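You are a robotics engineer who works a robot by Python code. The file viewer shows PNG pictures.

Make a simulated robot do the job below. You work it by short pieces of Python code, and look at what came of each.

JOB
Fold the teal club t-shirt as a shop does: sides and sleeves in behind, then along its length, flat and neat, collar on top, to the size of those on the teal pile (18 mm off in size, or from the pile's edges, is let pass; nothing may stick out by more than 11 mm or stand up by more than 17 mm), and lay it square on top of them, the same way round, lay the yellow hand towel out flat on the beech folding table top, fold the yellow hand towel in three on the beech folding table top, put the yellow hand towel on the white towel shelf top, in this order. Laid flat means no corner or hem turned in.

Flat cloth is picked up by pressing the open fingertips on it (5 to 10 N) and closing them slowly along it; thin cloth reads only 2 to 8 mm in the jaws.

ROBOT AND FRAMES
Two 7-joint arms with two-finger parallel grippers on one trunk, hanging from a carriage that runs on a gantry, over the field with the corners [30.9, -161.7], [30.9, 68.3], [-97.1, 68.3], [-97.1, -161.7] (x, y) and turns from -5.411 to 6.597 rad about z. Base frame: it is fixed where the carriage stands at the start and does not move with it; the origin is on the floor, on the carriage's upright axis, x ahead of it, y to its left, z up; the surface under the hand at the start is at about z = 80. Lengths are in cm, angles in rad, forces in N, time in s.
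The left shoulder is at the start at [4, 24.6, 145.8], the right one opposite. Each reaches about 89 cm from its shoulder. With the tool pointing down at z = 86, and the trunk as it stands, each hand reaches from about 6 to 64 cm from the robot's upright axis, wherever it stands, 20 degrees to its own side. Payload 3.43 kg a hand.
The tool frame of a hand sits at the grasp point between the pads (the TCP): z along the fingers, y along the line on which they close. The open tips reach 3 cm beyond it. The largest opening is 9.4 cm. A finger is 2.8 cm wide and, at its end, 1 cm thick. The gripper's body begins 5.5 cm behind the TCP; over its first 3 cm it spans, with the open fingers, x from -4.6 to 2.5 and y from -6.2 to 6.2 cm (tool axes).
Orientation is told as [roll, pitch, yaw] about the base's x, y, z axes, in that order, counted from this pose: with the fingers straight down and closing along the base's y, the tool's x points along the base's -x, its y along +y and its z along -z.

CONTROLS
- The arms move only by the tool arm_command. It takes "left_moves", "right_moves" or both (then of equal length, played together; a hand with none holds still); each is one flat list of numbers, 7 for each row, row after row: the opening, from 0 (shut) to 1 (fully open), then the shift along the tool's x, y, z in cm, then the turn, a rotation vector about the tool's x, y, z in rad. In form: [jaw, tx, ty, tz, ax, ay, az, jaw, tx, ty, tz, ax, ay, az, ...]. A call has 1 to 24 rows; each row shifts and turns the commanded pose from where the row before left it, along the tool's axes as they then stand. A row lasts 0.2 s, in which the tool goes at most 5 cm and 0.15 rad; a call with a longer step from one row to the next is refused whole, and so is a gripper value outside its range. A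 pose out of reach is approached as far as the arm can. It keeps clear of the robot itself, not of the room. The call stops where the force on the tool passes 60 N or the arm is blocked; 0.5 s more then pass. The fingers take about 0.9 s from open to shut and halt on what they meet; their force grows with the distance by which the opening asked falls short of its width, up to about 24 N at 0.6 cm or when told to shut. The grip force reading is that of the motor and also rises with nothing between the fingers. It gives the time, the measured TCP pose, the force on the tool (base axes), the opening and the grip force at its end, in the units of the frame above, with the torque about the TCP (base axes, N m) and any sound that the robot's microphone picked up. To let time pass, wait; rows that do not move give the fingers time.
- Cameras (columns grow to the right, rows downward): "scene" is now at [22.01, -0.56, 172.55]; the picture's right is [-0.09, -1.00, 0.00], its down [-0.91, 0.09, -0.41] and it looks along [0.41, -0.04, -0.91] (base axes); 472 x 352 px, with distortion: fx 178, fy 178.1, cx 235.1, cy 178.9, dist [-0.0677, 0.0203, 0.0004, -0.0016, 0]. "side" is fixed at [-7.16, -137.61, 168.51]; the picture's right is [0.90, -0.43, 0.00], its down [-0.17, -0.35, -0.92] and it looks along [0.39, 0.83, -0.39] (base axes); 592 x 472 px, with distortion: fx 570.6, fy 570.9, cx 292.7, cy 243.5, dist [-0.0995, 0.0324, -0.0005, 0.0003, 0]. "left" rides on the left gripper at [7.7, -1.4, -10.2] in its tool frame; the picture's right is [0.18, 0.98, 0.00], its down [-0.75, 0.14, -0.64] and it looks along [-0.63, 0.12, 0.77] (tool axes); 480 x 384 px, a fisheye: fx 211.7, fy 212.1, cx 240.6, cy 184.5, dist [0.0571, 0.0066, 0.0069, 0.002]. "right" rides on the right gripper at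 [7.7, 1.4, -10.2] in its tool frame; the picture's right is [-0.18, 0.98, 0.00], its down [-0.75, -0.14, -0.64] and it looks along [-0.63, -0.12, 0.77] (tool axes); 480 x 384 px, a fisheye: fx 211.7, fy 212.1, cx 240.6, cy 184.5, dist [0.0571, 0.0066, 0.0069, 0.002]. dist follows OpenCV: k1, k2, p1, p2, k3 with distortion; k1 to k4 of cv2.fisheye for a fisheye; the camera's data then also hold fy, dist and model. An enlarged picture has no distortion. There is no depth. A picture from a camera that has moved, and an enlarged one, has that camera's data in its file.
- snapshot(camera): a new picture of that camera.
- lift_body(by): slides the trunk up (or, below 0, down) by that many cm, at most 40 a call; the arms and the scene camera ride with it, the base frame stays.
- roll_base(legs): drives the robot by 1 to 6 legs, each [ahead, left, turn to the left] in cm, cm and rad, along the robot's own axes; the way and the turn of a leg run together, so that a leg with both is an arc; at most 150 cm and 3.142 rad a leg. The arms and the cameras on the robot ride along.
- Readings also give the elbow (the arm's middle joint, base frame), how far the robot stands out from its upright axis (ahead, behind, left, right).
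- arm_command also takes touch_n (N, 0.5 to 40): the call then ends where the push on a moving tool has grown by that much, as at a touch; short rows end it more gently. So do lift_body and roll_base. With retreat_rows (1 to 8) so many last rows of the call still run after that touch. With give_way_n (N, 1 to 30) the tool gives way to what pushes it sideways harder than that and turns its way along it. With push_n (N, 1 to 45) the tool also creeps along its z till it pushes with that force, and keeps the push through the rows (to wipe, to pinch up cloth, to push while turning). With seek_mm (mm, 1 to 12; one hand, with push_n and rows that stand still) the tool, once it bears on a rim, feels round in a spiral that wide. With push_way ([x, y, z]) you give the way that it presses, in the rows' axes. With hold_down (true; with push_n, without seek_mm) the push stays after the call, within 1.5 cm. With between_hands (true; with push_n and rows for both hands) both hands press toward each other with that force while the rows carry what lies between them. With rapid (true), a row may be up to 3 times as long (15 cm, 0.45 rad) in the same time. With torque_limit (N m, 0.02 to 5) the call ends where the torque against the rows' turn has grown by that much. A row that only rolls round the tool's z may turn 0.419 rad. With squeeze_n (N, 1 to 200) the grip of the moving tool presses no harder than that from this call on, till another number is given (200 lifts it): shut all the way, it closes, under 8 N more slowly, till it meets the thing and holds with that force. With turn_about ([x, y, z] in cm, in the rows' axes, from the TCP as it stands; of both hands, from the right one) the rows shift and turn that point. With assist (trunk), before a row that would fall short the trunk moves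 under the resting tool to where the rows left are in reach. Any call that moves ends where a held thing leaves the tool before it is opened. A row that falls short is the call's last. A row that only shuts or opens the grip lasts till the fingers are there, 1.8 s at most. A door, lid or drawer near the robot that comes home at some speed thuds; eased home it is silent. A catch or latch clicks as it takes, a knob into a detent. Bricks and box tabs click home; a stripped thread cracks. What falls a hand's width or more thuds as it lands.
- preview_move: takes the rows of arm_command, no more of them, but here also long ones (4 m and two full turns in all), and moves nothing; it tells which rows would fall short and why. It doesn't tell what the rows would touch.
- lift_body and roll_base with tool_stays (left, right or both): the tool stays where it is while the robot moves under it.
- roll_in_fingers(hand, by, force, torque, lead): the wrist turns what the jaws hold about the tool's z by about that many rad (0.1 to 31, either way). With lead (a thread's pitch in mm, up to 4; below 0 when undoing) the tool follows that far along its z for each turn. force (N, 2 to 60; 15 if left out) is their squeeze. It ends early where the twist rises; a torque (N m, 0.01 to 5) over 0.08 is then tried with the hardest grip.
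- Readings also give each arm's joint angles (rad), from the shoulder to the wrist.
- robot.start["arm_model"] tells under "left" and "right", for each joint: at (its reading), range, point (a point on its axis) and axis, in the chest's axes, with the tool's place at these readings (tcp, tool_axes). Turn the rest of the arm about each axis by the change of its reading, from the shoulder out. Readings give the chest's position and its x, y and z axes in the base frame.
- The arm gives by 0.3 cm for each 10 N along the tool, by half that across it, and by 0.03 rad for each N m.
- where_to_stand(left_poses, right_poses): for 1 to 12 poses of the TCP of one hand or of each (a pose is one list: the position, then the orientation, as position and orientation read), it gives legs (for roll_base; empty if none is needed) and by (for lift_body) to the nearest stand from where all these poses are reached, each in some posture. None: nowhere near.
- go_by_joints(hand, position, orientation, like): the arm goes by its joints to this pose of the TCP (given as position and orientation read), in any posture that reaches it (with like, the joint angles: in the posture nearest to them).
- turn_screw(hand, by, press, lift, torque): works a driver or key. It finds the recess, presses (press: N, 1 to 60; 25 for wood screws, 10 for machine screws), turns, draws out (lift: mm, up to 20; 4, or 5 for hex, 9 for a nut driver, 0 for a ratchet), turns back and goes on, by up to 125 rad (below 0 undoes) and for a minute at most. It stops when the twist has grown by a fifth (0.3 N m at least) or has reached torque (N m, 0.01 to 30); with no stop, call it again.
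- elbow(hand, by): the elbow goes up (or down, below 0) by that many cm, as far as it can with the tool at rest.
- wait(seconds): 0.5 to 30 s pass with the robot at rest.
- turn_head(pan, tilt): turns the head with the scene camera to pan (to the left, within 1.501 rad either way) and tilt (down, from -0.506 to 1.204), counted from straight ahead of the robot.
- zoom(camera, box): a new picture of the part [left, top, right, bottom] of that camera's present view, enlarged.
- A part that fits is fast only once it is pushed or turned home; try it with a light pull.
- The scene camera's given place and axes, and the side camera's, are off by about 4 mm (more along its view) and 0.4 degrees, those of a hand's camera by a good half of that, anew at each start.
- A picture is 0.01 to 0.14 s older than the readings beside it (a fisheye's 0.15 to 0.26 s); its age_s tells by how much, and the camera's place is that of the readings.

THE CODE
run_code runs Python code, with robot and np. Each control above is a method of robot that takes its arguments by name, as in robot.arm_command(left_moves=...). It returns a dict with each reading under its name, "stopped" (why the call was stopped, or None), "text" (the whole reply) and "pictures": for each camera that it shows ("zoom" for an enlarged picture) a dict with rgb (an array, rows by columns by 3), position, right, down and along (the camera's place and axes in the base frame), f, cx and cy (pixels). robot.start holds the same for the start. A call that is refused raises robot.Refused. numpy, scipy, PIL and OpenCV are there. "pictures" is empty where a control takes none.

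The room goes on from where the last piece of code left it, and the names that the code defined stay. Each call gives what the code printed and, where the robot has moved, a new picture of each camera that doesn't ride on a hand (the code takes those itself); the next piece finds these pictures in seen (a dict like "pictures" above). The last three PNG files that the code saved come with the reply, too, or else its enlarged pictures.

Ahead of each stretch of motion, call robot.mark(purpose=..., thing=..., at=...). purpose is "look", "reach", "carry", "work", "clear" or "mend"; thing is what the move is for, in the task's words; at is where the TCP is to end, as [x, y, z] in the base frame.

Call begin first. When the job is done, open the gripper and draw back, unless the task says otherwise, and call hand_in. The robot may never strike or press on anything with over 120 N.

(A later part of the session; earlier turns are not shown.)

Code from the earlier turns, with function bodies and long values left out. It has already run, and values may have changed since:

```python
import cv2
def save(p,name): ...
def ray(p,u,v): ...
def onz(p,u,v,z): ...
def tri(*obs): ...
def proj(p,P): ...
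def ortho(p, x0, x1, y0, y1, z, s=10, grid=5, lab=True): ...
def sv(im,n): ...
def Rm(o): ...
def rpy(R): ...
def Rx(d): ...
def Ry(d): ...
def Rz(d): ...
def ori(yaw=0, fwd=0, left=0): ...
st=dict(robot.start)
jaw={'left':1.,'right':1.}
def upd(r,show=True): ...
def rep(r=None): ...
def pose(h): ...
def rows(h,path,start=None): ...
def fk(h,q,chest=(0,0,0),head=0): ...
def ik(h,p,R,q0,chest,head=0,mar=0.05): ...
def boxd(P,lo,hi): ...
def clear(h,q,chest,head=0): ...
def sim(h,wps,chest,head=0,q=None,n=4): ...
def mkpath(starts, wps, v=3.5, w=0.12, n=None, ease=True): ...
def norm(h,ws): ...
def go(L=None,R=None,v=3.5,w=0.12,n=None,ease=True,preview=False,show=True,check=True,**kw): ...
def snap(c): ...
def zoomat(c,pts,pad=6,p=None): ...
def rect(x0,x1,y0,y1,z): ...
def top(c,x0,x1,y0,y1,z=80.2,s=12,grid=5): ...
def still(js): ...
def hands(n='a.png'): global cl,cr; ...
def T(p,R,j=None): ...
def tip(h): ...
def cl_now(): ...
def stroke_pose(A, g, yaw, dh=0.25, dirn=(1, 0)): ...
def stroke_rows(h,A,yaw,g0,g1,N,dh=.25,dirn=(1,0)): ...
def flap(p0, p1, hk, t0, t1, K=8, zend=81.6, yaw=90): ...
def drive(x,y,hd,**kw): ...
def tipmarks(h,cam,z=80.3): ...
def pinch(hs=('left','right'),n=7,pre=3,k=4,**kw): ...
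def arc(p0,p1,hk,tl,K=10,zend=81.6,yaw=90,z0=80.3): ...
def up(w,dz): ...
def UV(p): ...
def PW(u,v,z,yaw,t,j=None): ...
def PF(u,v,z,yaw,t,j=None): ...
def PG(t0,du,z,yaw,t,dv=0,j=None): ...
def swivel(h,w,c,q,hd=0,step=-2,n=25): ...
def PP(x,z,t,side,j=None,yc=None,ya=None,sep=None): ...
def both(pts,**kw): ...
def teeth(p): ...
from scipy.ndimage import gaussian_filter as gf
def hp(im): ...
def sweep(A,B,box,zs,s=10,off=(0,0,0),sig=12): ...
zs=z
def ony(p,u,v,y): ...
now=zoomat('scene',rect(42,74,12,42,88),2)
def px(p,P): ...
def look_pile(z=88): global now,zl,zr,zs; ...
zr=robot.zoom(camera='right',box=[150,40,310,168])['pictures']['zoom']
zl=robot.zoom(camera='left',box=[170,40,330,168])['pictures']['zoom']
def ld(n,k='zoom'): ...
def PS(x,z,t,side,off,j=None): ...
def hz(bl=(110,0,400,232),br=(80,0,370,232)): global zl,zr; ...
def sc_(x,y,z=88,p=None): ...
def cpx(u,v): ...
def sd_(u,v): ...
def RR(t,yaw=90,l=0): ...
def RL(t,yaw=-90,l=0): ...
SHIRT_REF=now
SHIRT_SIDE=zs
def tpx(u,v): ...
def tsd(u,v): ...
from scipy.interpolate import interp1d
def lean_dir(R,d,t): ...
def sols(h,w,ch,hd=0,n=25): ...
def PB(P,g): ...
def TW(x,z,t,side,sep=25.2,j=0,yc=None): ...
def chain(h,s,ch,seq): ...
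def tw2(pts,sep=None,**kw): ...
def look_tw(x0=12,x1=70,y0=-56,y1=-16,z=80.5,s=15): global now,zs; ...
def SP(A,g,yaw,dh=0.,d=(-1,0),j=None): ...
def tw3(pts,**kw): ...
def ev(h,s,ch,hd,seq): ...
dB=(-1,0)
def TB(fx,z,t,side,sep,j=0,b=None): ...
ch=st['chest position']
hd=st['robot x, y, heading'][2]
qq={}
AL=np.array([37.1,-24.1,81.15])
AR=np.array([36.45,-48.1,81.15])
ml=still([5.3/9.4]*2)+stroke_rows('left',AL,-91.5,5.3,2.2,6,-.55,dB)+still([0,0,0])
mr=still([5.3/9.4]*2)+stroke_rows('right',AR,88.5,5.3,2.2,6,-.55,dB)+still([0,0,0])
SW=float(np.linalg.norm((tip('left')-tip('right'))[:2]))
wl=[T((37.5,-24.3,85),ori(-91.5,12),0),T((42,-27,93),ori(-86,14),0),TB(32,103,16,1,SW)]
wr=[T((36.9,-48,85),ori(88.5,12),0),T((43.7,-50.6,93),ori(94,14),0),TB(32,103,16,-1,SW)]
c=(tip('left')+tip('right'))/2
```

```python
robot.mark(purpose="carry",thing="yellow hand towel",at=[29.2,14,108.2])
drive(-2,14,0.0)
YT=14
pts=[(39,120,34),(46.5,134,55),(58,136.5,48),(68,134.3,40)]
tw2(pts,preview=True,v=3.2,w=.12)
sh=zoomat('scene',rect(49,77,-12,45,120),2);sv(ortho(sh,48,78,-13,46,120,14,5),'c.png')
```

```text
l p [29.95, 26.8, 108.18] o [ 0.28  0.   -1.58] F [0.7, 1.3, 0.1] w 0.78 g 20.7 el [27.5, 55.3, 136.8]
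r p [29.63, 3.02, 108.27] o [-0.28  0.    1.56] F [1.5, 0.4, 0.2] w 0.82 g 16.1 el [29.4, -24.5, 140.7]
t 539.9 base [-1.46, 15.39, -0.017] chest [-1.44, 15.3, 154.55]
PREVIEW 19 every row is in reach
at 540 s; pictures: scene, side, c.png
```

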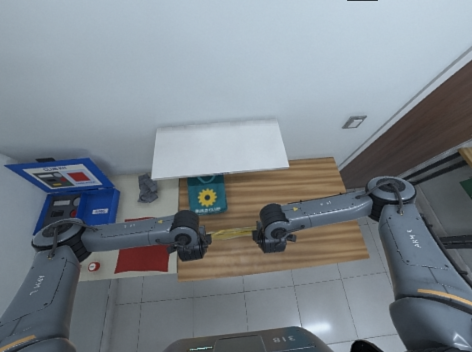

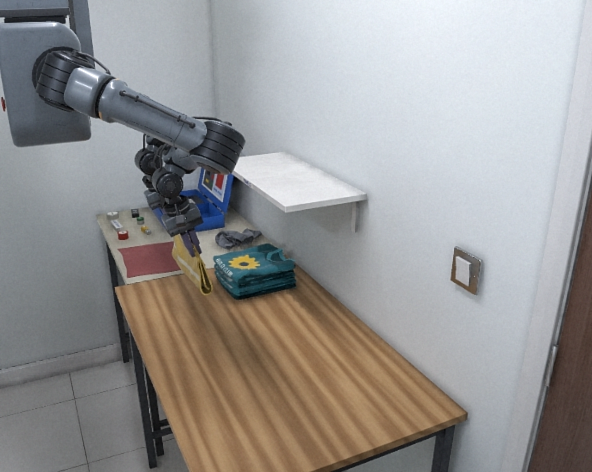

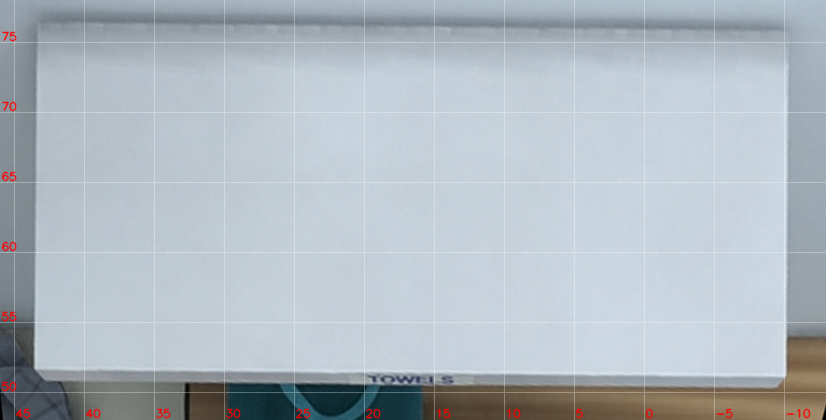

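```python
YT=16
pts=[(38,120,34),(45.5,134,56),(57,136.5,46),(68,133.2,32)]
robot.mark(purpose="carry",thing="yellow hand towel",at=[66.4,16,135.7])
tw2(pts,v=3.0,w=.11)
cl_now()
hz(bl=(100,40,360,248),br=(120,40,380,248))
save(zoomat('side',rect(51,76,-2,34,120)+rect(51,76,-2,34,138),2),'b.png')
```

```text
l p [66.48, 27.9, 135.68] o [ 0.56  0.   -1.57] F [-0.3, 0.1, -0.4] w 0.75 g 19.7 el [33.7, 47.8, 166.5]
r p [66.4, 4.11, 135.74] o [-0.56 -0.    1.57] F [0.4, -1.0, -0.2] w 0.78 g 15.8 el [33.4, -15.8, 166.6]
t 545.8 base [-1.47, 15.42, -0.017] chest [-1.45, 15.34, 154.53]
left clear shelf,wall,table (16.4, 6.2, 56.6) [1.995, 0.325, -2.149, 1.426, -0.946, -0.045, 1.136]
right clear shelf,wall,table (16.4, 6.4, 56.6) [1.991, 0.257, -2.152, 1.389, -0.932, -0.03, 1.155]
at 546 s; pictures: scene, side, a.png, b.png
```

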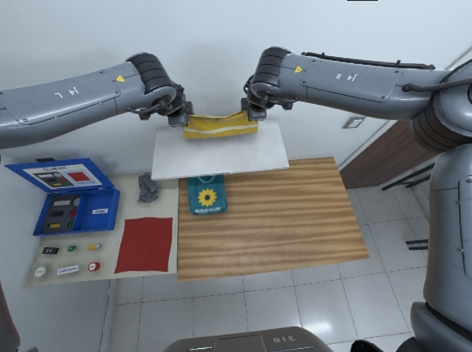

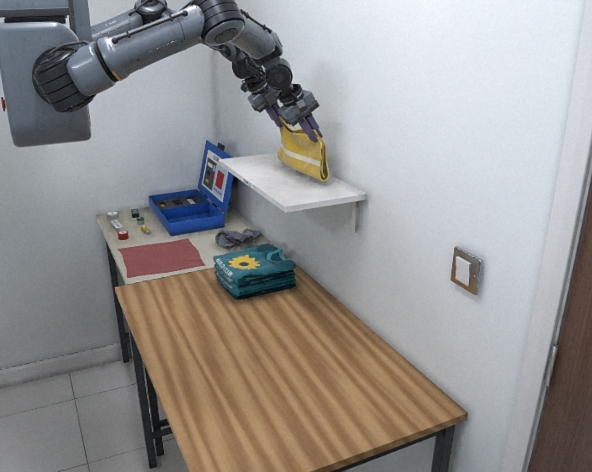

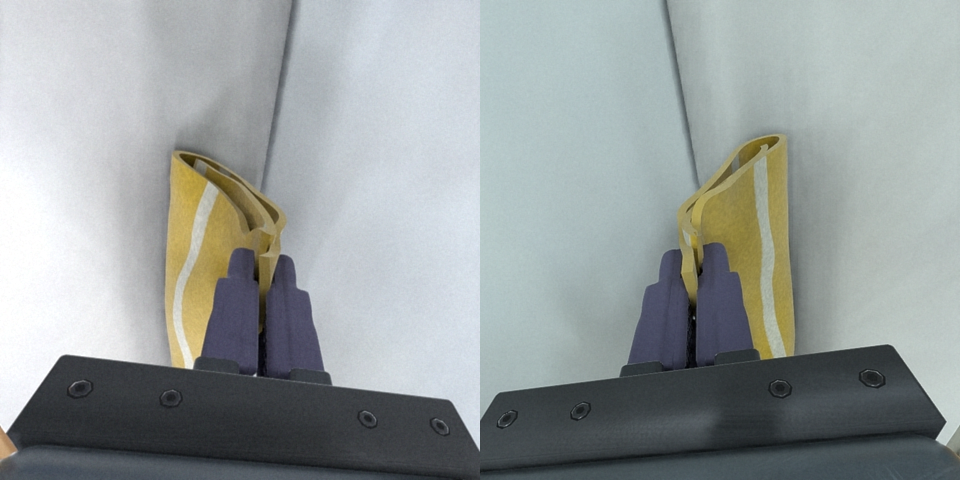

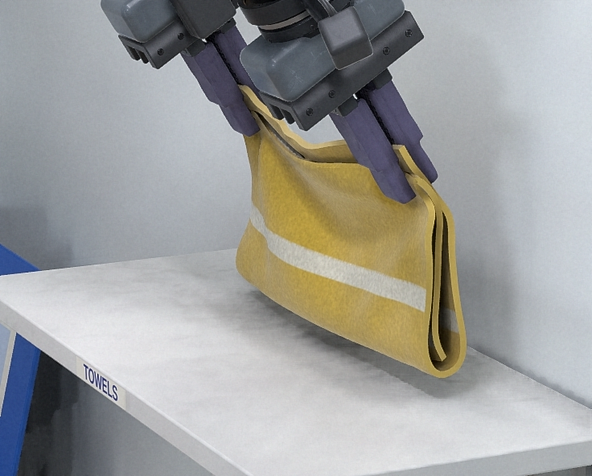

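```python
pts=[(67.8,131.6,33),(65,129.2,36),(61.3,125.6,34),(58.9,122.9,24),(58.3,121.9,14)]
robot.mark(purpose="carry",thing="yellow hand towel",at=[57.6,16,124.8])
tw2(pts,v=1.6,w=.08)
hz(bl=(140,40,400,248),br=(80,40,340,248))
def look_sh():
    global zs,now
    zs=zoomat('side',rect(50,76,-2,34,119)+rect(50,76,-2,34,126),2);sv(cv2.resize(zs['rgb'],None,fx=1.8,fy=1.8,interpolation=cv2.INTER_CUBIC),'b.png')
    now=zoomat('scene',rect(49,77,-4,36,121),2);sv(ortho(now,48,78,-4,36,121,22,2),'c.png')
look_sh()
```

```text
l p [57.56, 27.74, 124.93] o [ 0.24 -0.   -1.57] F [0.2, 1.8, 1.9] w 0.75 g 20.0 el [34.9, 48.4, 162.3]
r p [57.59, 4.1, 124.95] o [-0.24  0.01  1.57] F [-0.4, -0.3, 1.5] w 0.78 g 14.9 el [34.7, -16.4, 161.6]
t 549.4 base [-1.47, 15.42, -0.017] chest [-1.44, 15.34, 154.55]
at 549 s; pictures: scene, side, a.png, b.png, c.png
```

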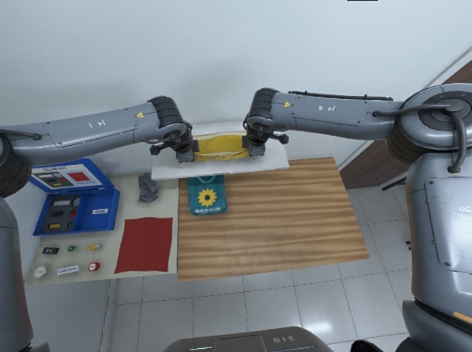

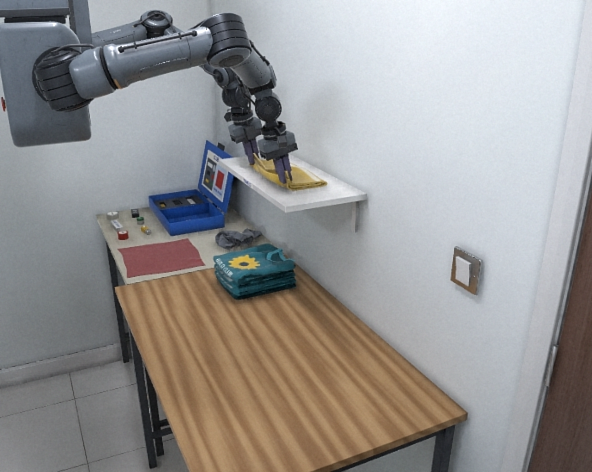

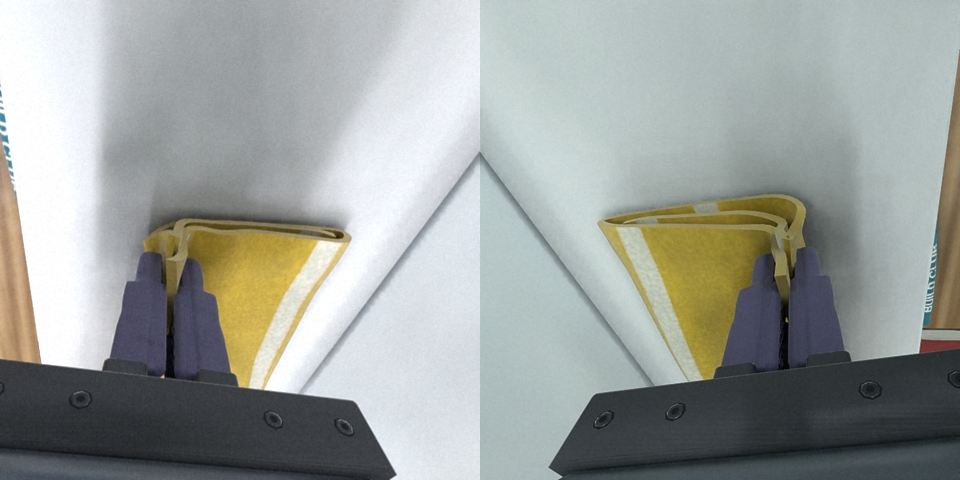

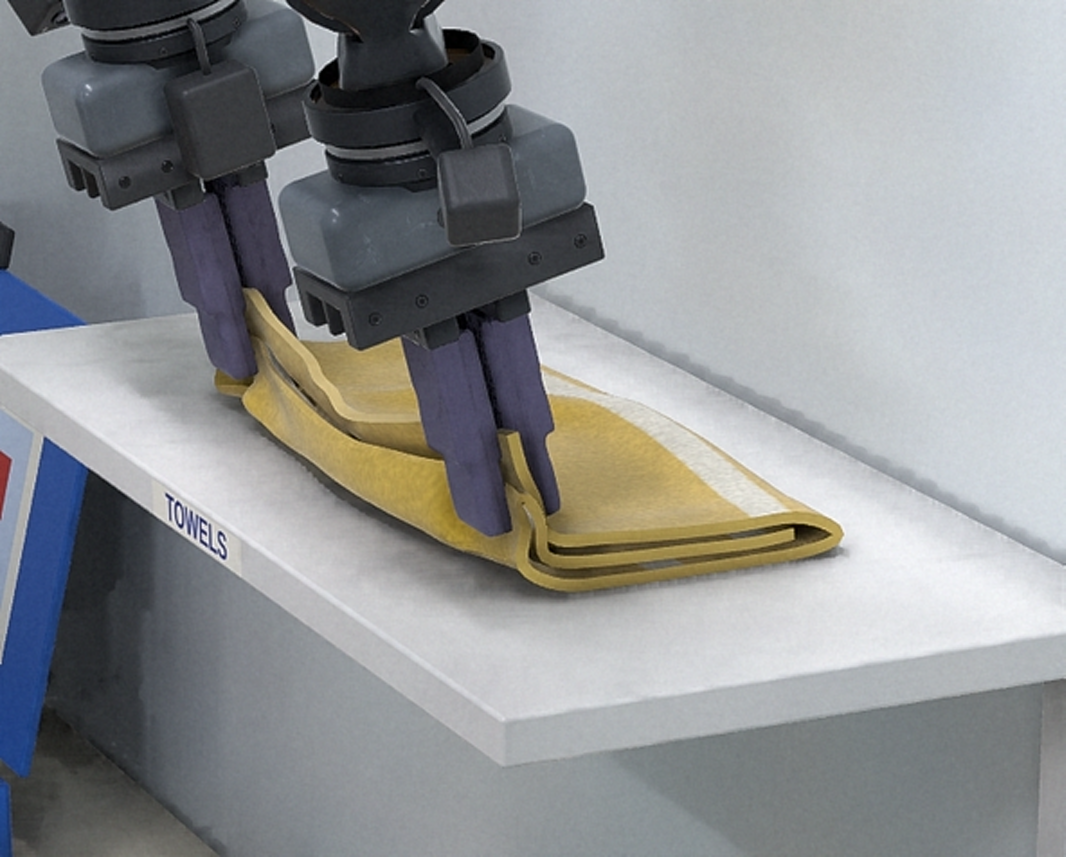

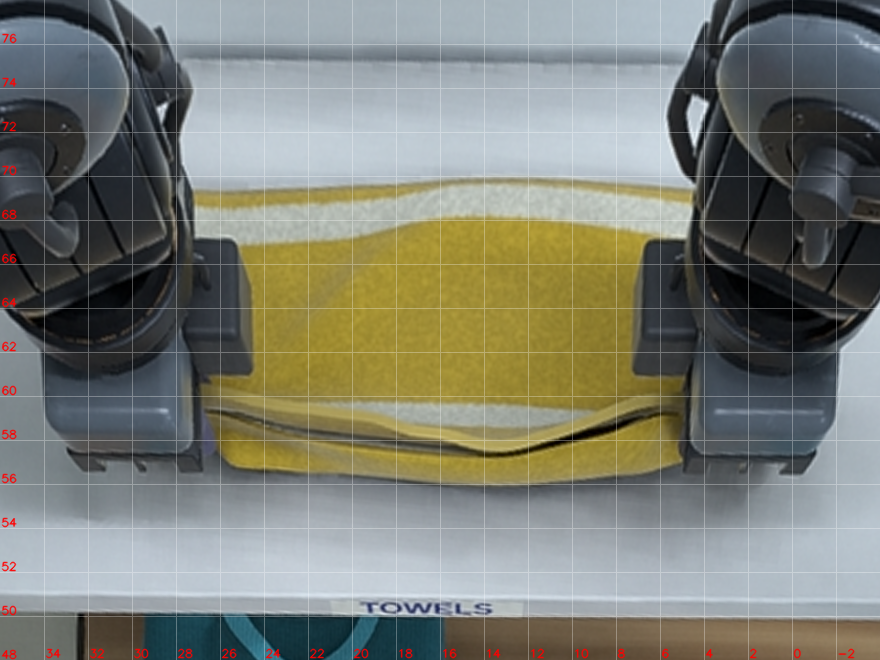

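```python
robot.mark(purpose="clear",thing="yellow hand towel",at=[55.3,16,124.7])
AL=np.array([59.1,27.85,121.95]);AR=np.array([59.1,4.15,121.95])
go(L=[SP(AL,.77,-90,-.25,dB,0)],R=[SP(AR,.77,90,-.25,dB,0)],n=2,show=False)
ml=stroke_rows('left',AL,-90,.77,6.4,7,-.25,dB)+still([6.4/9.4]);mr=stroke_rows('right',AR,90,.77,6.4,7,-.25,dB)+still([6.4/9.4])
upd(robot.arm_command(left_moves=ml,right_moves=mr));jaw.update(left=6.4/9.4,right=6.4/9.4)
hz(bl=(140,40,400,248),br=(80,40,340,248))
look_sh()
```

```text
l p [55.34, 27.88, 124.78] o [ 0.03  0.   -1.57] F [0.9, 1.4, -0.1] w 6.36 g 0.0 el [35.3, 46.8, 162.2]
r p [55.3, 4.11, 124.76] o [-0.04 -0.    1.57] F [2.0, -0.4, 0.1] w 6.39 g 0.1 el [35.1, -15.4, 161.1]
t 552.6 base [-1.47, 15.42, -0.017] chest [-1.45, 15.34, 154.56]
at 553 s; pictures: scene, side, a.png, b.png, c.png
```

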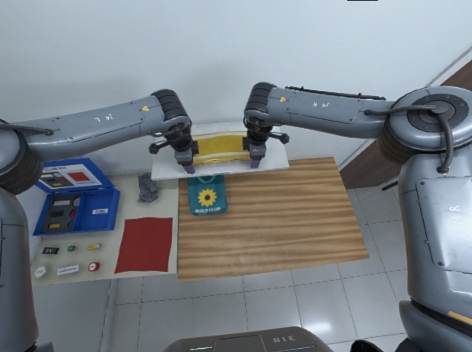

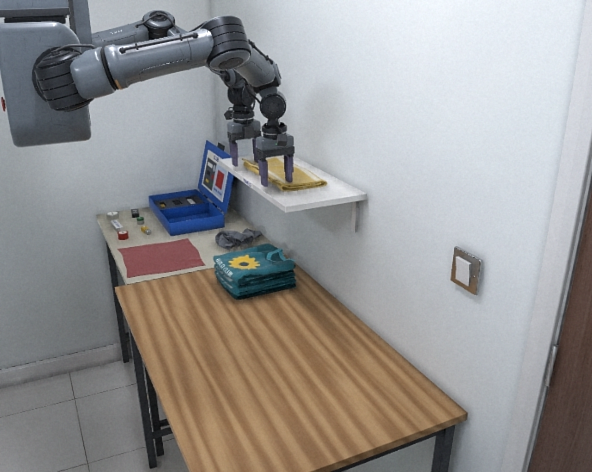

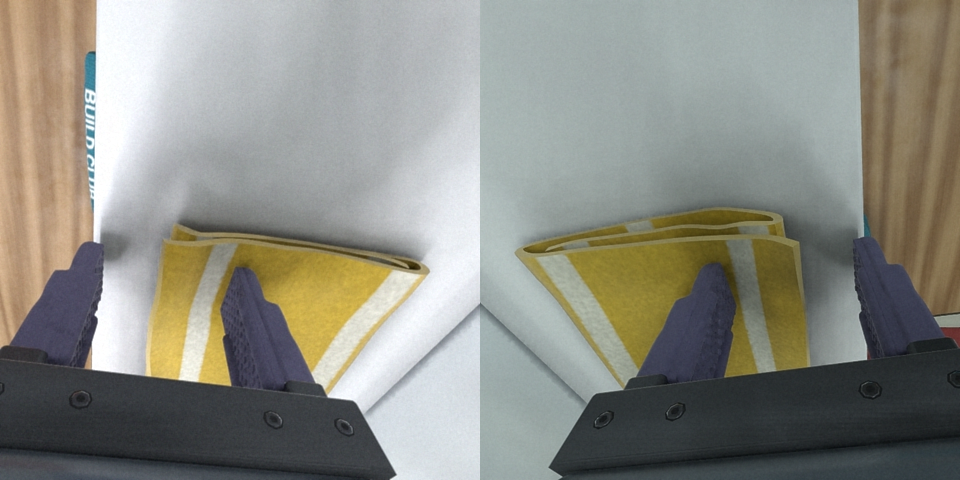

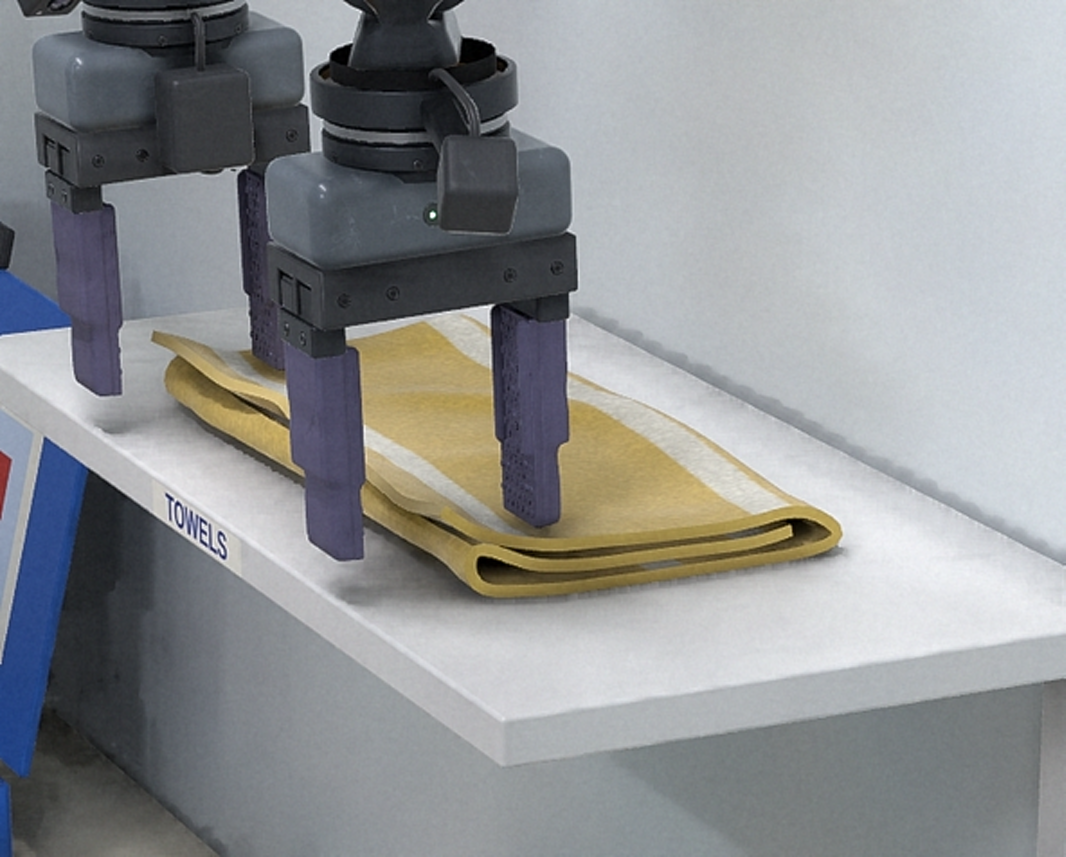

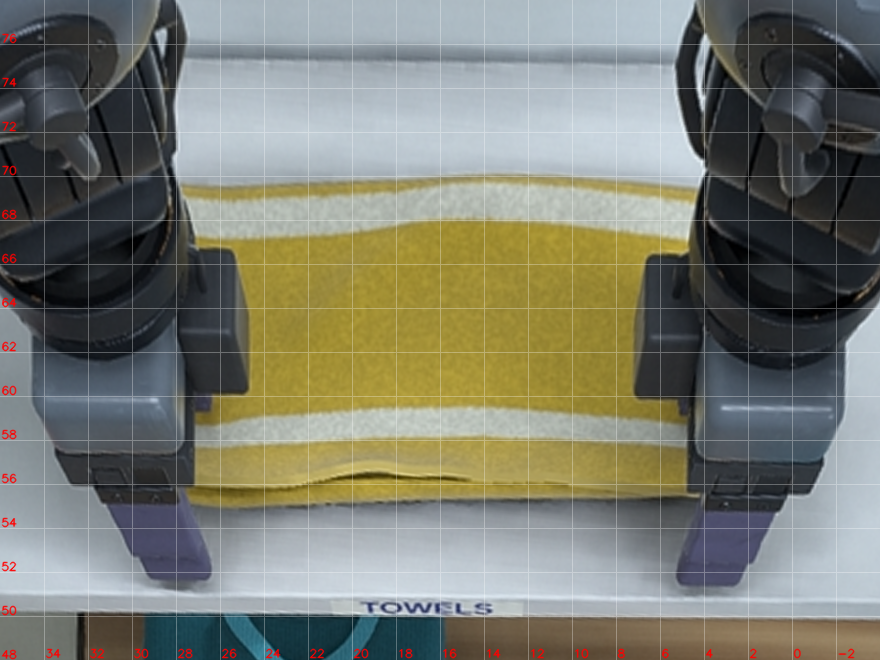

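```python
robot.mark(purpose="clear",thing="yellow hand towel",at=[46,16,133])
wl=[T((55,28.5,125.5),ori(-90,6),.75),T((48,33,130),ori(-90,42),1)];wr=[T((55,3.5,125.5),ori(90,6),.75),T((48,-1,130),ori(90,42),1)]
go(L=wl,R=wr,v=2.5,w=.11)
hz(bl=(160,60,420,268),br=(60,60,320,268))
look_sh()
```

```text
l p [45.91, 33.03, 132.21] o [ 0.73 -0.   -1.57] F [1.9, 2.1, -0.5] w 9.25 g 0.1 el [28.8, 58.2, 166.7]
r p [45.98, -1.01, 132.31] o [-0.73 -0.01  1.57] F [1.1, 0.2, -0.7] w 9.28 g 0.1 el [29.1, -26.3, 166.8]
t 555.1 base [-1.47, 15.42, -0.017] chest [-1.45, 15.35, 154.56]
at 555 s; pictures: scene, side, a.png, b.png, c.png
```

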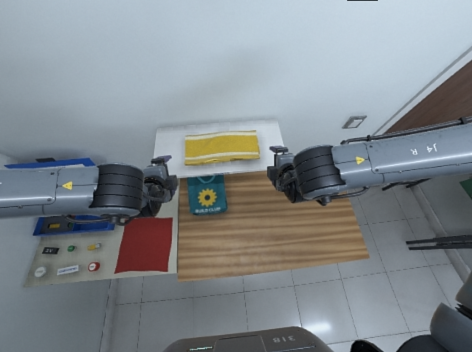

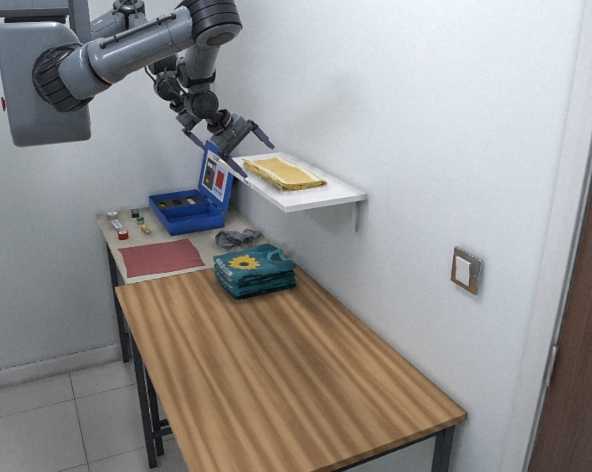

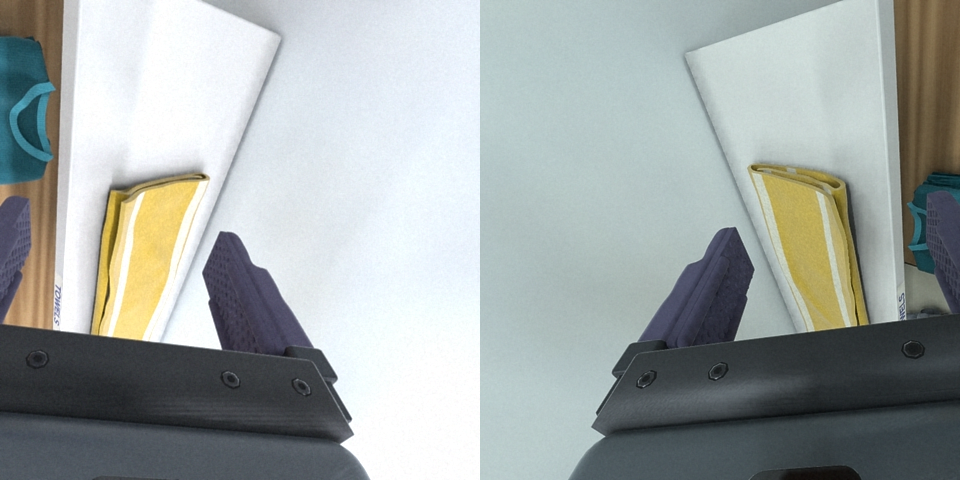

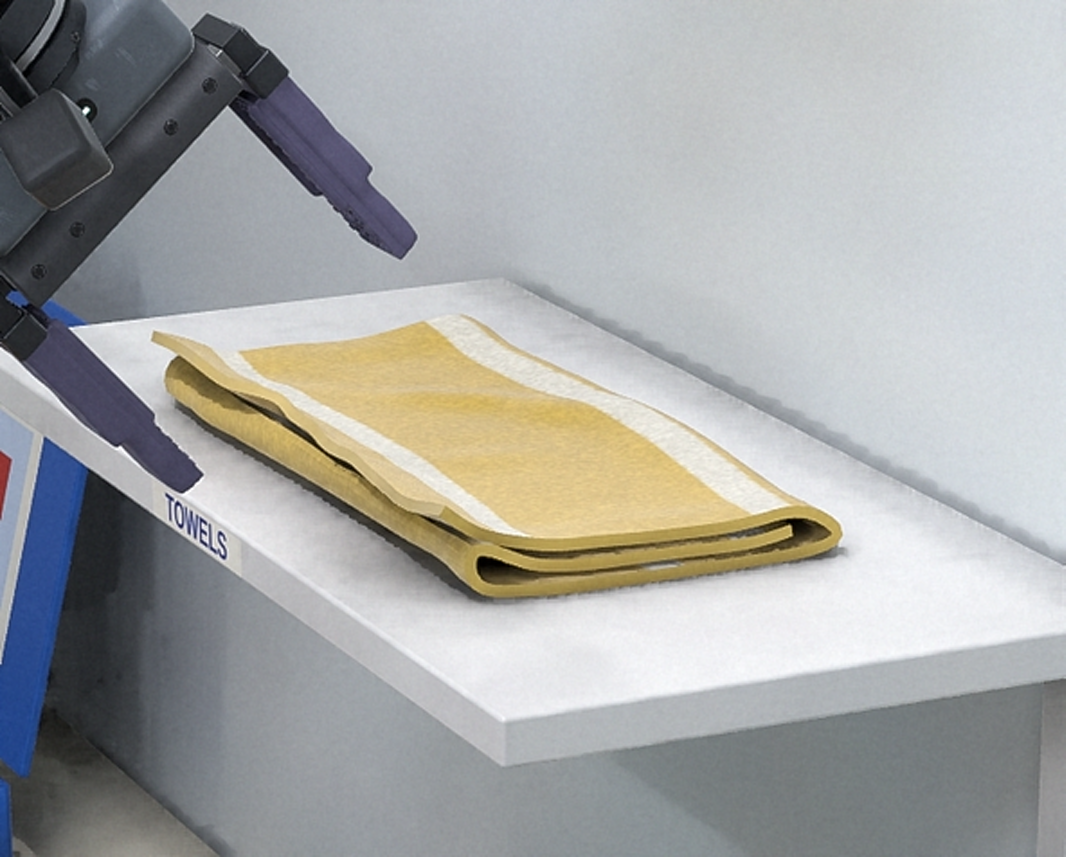

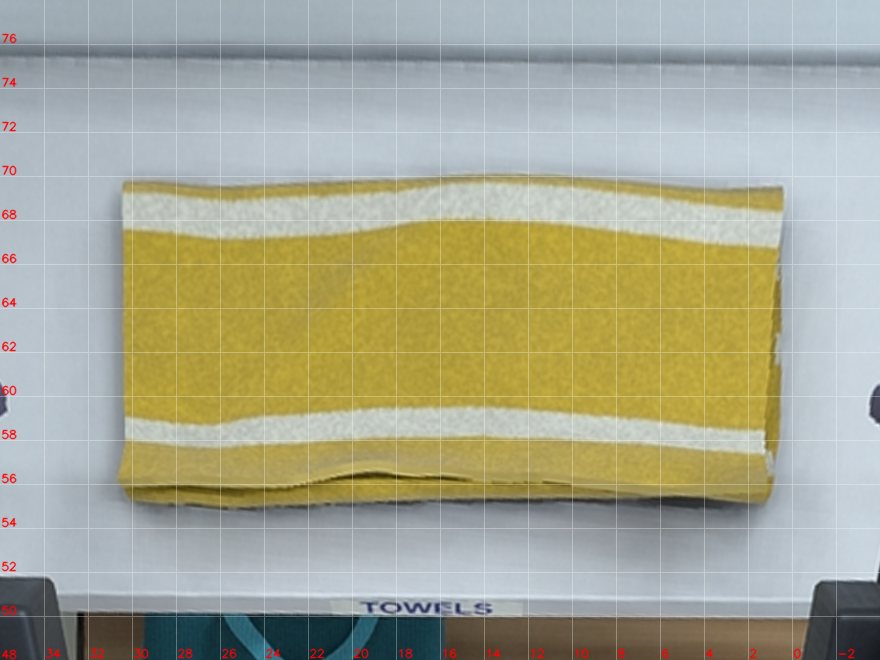

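```python
def sp(u,v,z=121): 
    a,b=px(now,[78-v/22,36-u/22,z]);return (now,a,b)
print('hem R corner',tri(sp(772,492),(zs,444/1.8,508/1.8)),'hem L corner',tri(sp(118,482),(zs,153/1.8,332/1.8)))
for nm,u,v in[('fold top',485,543),('mid top',650,531),('far top',812,506),('bottom',650,580)]: print(nm,ony(zs,u/1.8,v/1.8,0.7))
print('far bump',[ony(zs,600/1.8,395/1.8,y).tolist() for y in(14,16,18)])
n3=zoomat('scene',rect(42,72,13,41,88),2);s3=zoomat('side',rect(42,72,15,38,82)+rect(42,72,15,38,92),2)
sv(np.hstack([SHIRT_SIDE['rgb'],s3['rgb']]),'b.png');sv(np.hstack([ortho(SHIRT_REF,42,72,13,41,88,18,2),ortho(n3,42,72,13,41,88,18,2)]),'c.png')
print(np.abs(gf(SHIRT_SIDE['rgb'].astype(float).mean(2),1.5)-gf(s3['rgb'].astype(float).mean(2),1.5))[110:330,200:500].mean())
```

```text
hem R corner (array([ 54.14,   1.48, 123.39]), [0.09, 0.09]) hem L corner (array([ 54.49,  30.12, 123.01]), [0.36, 0.36])
fold top [ 55.24   0.7  122.16]
mid top [ 61.57   0.7  121.77]
far top [ 67.99   0.7  121.86]
bottom [ 61.59   0.7  119.98]
far bump [[66.03, 14.0, 122.88], [67.0, 16.0, 122.28], [67.97, 18.0, 121.68]]
6.608530756321478
at 555 s; pictures: b.png, c.png
```

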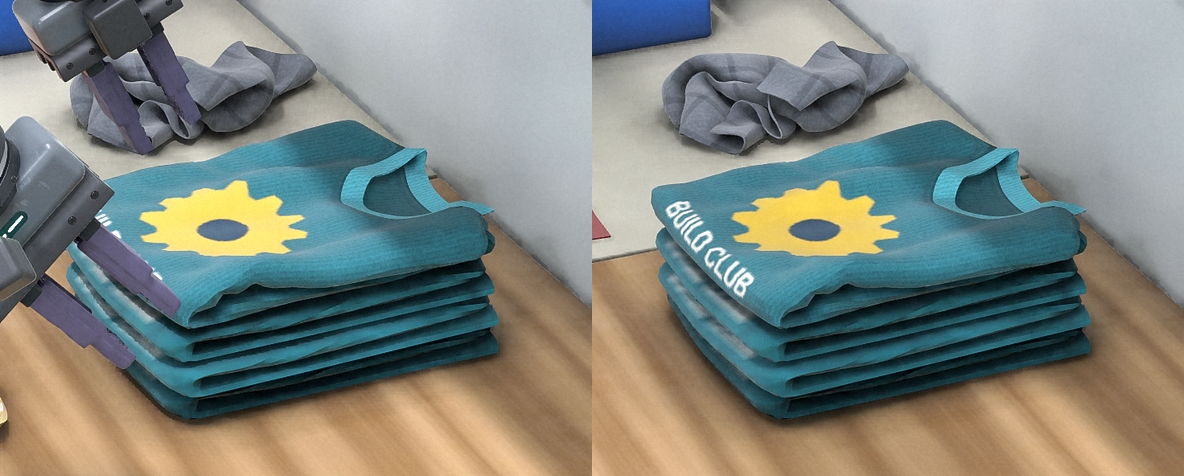

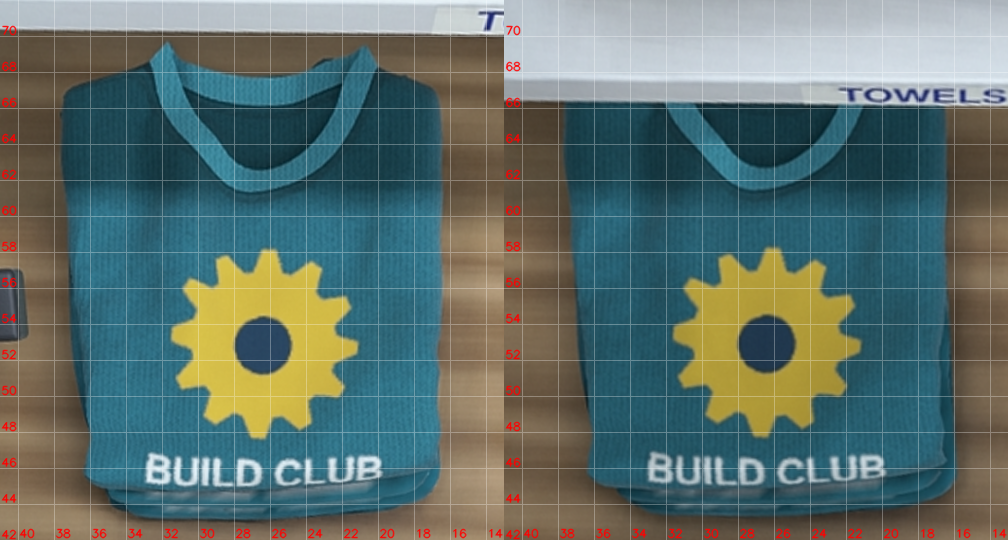

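```python
robot.mark(purpose="work",thing="yellow hand towel",at=[55.7,15.8,124.2])
AL=np.array([59.2,27.9,121.8]);AR=np.array([59.0,3.6,121.8])
wl=[T((55,30,126.8),ori(-90,14),.4),SP(AL+[0,0,2.2],1.25,-90,0),SP(AL,1.25,-90,0)]
wr=[T((55,1.6,126.8),ori(90,14),.4),SP(AR+[0,0,2.2],1.25,90,0),SP(AR,1.25,90,0)]
go(L=wl,R=wr,v=2.2,w=.11,show=False)
ml=still([1.25/9.4]*2)+stroke_rows('left',AL,-90,1.25,5.4,9,0.0,dB);mr=still([1.25/9.4]*2)+stroke_rows('right',AR,90,1.25,5.4,9,0.0,dB)
upd(robot.arm_command(left_moves=ml,right_moves=mr,push_n=6));jaw.update(left=5.4/9.4,right=5.4/9.4)
print(tip('left'),tip('right'))
robot.mark(purpose="clear",thing="yellow hand towel",at=[46,16,133])
wl=[T((55.5,28.3,125.5),ori(-90,4),.65),T((48,33,130),ori(-90,42),1)];wr=[T((55.3,3.3,125.5),ori(90,4),.65),T((48,-1,130),ori(90,42),1)]
go(L=wl,R=wr,v=2.5,w=.11)
hz(bl=(160,60,420,268),br=(60,60,320,268))
look_sh()
```

```text
l p [56.23, 27.87, 123.99] o [ 0.01 -0.   -1.57] F [3.4, 1.5, 4.5] w 5.41 g 0.8 el [35.7, 46.3, 160.6]
r p [56.0, 3.51, 123.99] o [-0.01  0.    1.57] F [2.0, -0.3, 3.5] w 5.47 g 0.0 el [35.3, -14.7, 160.4]
t 561.4 base [-1.47, 15.42, -0.017] chest [-1.39, 15.34, 154.55]
[ 56.26602165  27.86413714 120.990222  ] [ 56.03597214   3.4949365  120.99025349]
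l p [45.88, 33.04, 132.16] o [ 0.72  0.   -1.58] F [1.1, 1.5, 0.4] w 9.25 g 0.0 el [28.8, 58.5, 166.2]
r p [45.87, -0.95, 132.14] o [-0.72 -0.    1.57] F [0.9, -0.5, -1.0] w 9.21 g 0.0 el [29.2, -26.3, 166.4]
t 564.0 base [-1.47, 15.42, -0.017] chest [-1.45, 15.34, 154.47]
at 564 s; pictures: scene, side, a.png, b.png, c.png
```

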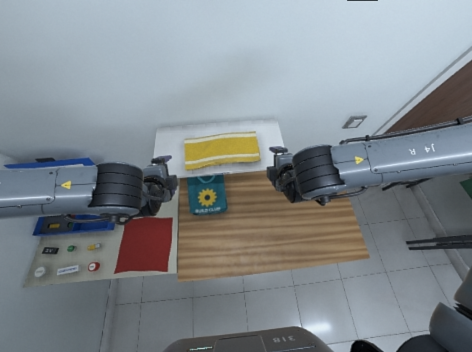

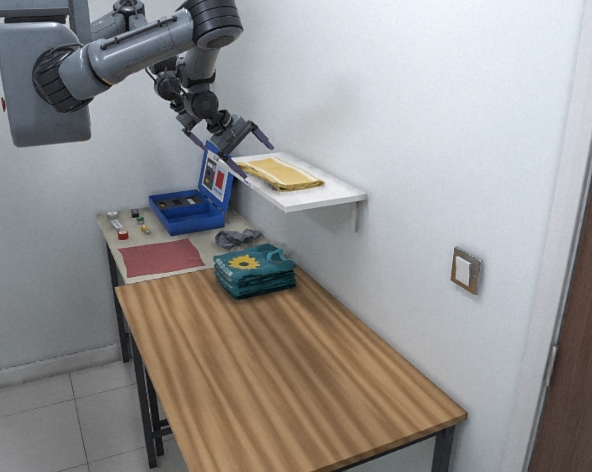

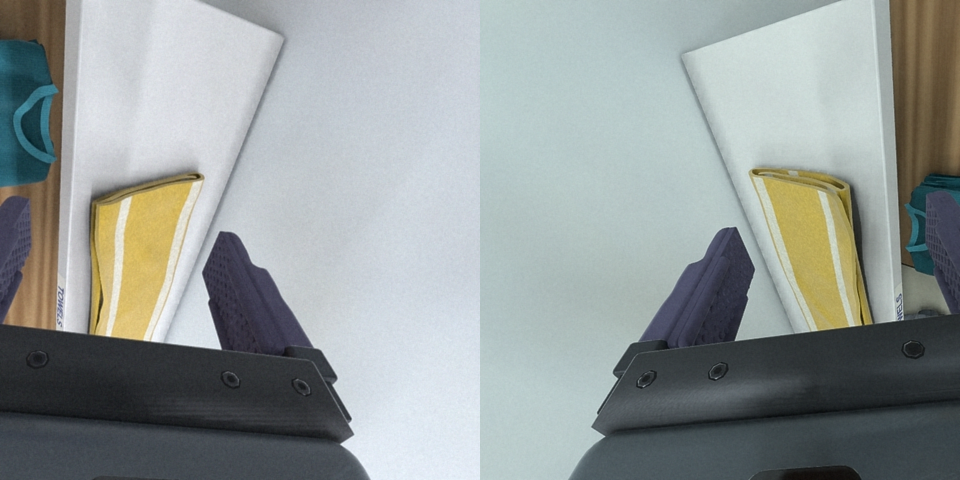

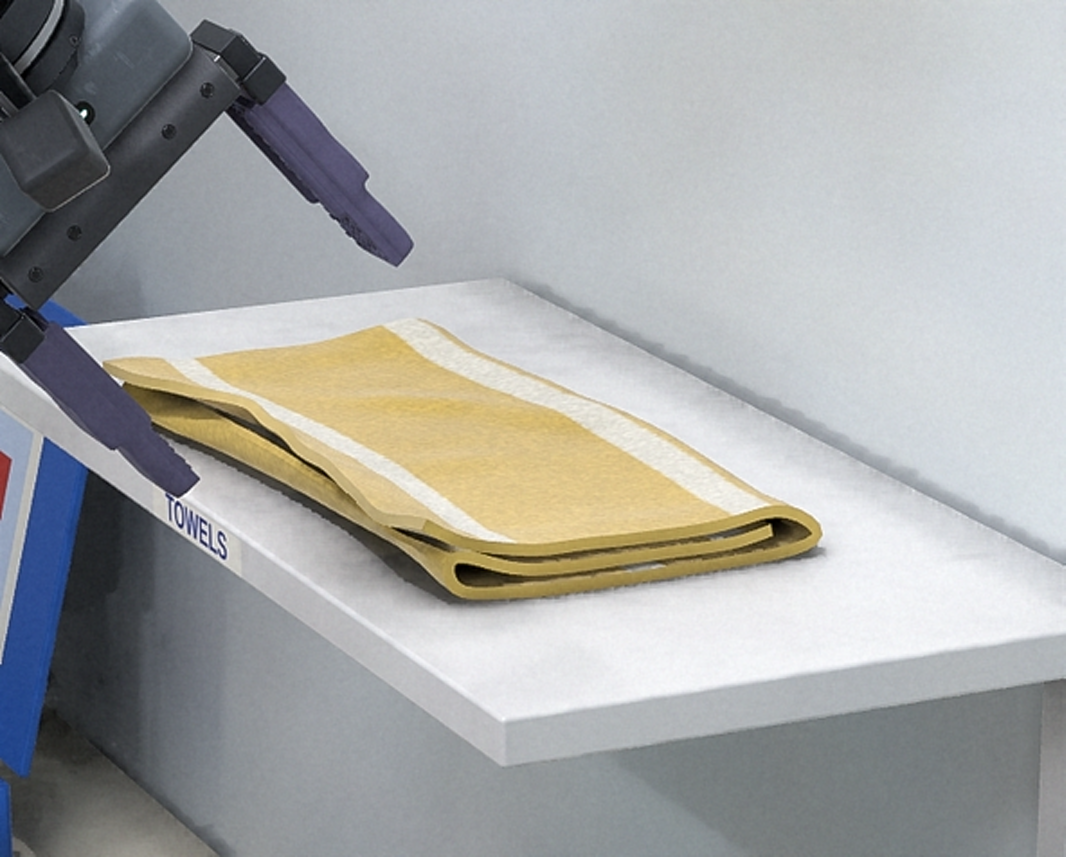

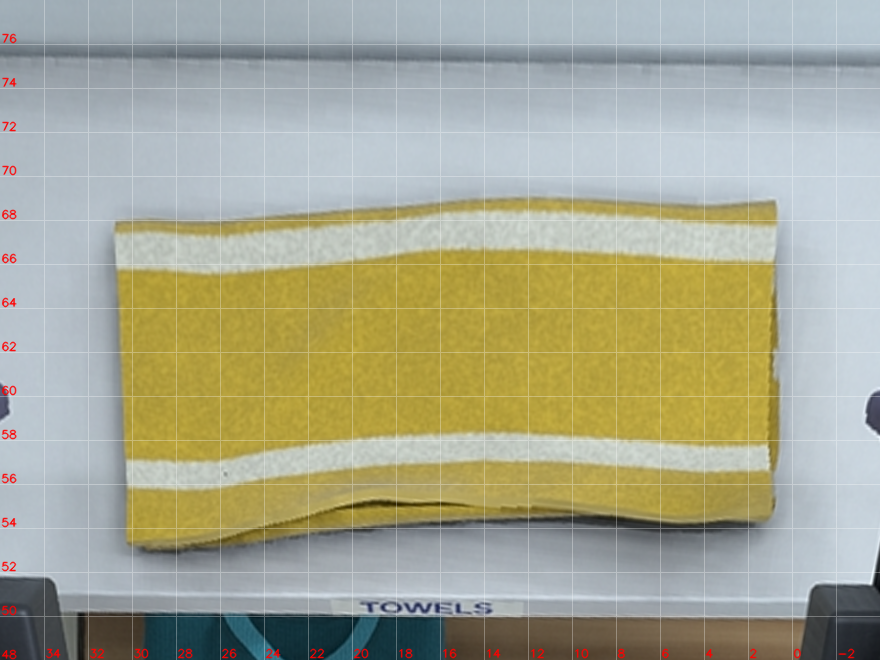

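```python
print('hem R',tri(sp(770,515),(zs,426/1.8,519/1.8)),'hem L',tri(sp(127,543),(zs,104/1.8,360/1.8)))
curve=np.array([(104,360),(150,385),(200,390),(240,396),(265,410),(290,432),(330,455),(360,490),(385,512),(426,519)])
cc=interp1d(np.arange(len(curve)),curve,axis=0)(np.linspace(0,len(curve)-1,300))
for a in[(200,540),(260,525),(320,505),(370,496),(440,500),(520,506),(620,514)]:
    print(a,min((tri(sp(*a),(zs,b[0]/1.8,b[1]/1.8)) for b in cc),key=lambda t:t[1][0]))
u,v=px(now,[78-597/22,30,121]);print('shelf edge',onz(now,u,v,120).round(2))
```

```text
hem R (array([ 53.4 ,   1.47, 123.06]), [0.03, 0.03]) hem L (array([ 52.32,  29.96, 122.14]), [0.34, 0.34])
(200, 540) (array([ 53.1 ,  26.79, 121.62]), [0.01, 0.01])
(260, 525) (array([ 53.54,  24.01, 122.09]), [0.01, 0.01])
(320, 505) (array([ 54.22,  21.29, 122.44]), [0.0, 0.0])
(370, 496) (array([ 54.85,  19.11, 122.03]), [0.0, 0.0])
(440, 500) (array([ 54.65,  15.98, 122.07]), [0.0, 0.0])
(520, 506) (array([ 54.11,  12.42, 122.54]), [0.01, 0.01])
(620, 514) (array([ 54.19,   7.91, 121.8 ]), [0.0, 0.0])
shelf edge [ 51.37  30.26 120.  ]
at 564 s; pictures: none, as the robot has not moved
```

```python
robot.mark(purpose="clear",thing="yellow hand towel",at=[28,16,132])
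upd(robot.roll_base(legs=[[-18,0,0]]))
s0=robot.start['pictures']['side'];s1=snap('side')
sv(np.hstack([s0['rgb'],s1['rgb']]),'a.png')
look_sh()
s3=zoomat('side',rect(42,72,15,38,82)+rect(42,72,15,38,92),2)
sv(np.hstack([zs['rgb'],s3['rgb']]),'b.png')
c0=cv2.resize(s0['rgb'][130:300,80:290],None,fx=3,fy=3,interpolation=cv2.INTER_CUBIC);c1=cv2.resize(s1['rgb'][130:300,80:290],None,fx=3,fy=3,interpolation=cv2.INTER_CUBIC)
sv(np.hstack([c0,c1]),'c.png')
```

```text
l p [27.9, 33.03, 132.15] o [ 0.72  0.   -1.58] F [-0.1, 2.5, 0.8] w 9.25 g 0.1 el [11.0, 58.6, 166.2]
r p [27.7, -0.93, 132.13] o [-0.72 -0.    1.57] F [-0.3, -0.9, 0.7] w 9.21 g 0.0 el [10.9, -26.2, 166.4]
t 565.7 base [-19.74, 15.79, -0.015] chest [-19.55, 15.62, 154.47]
at 566 s; pictures: scene, side, a.png, b.png, c.png
```

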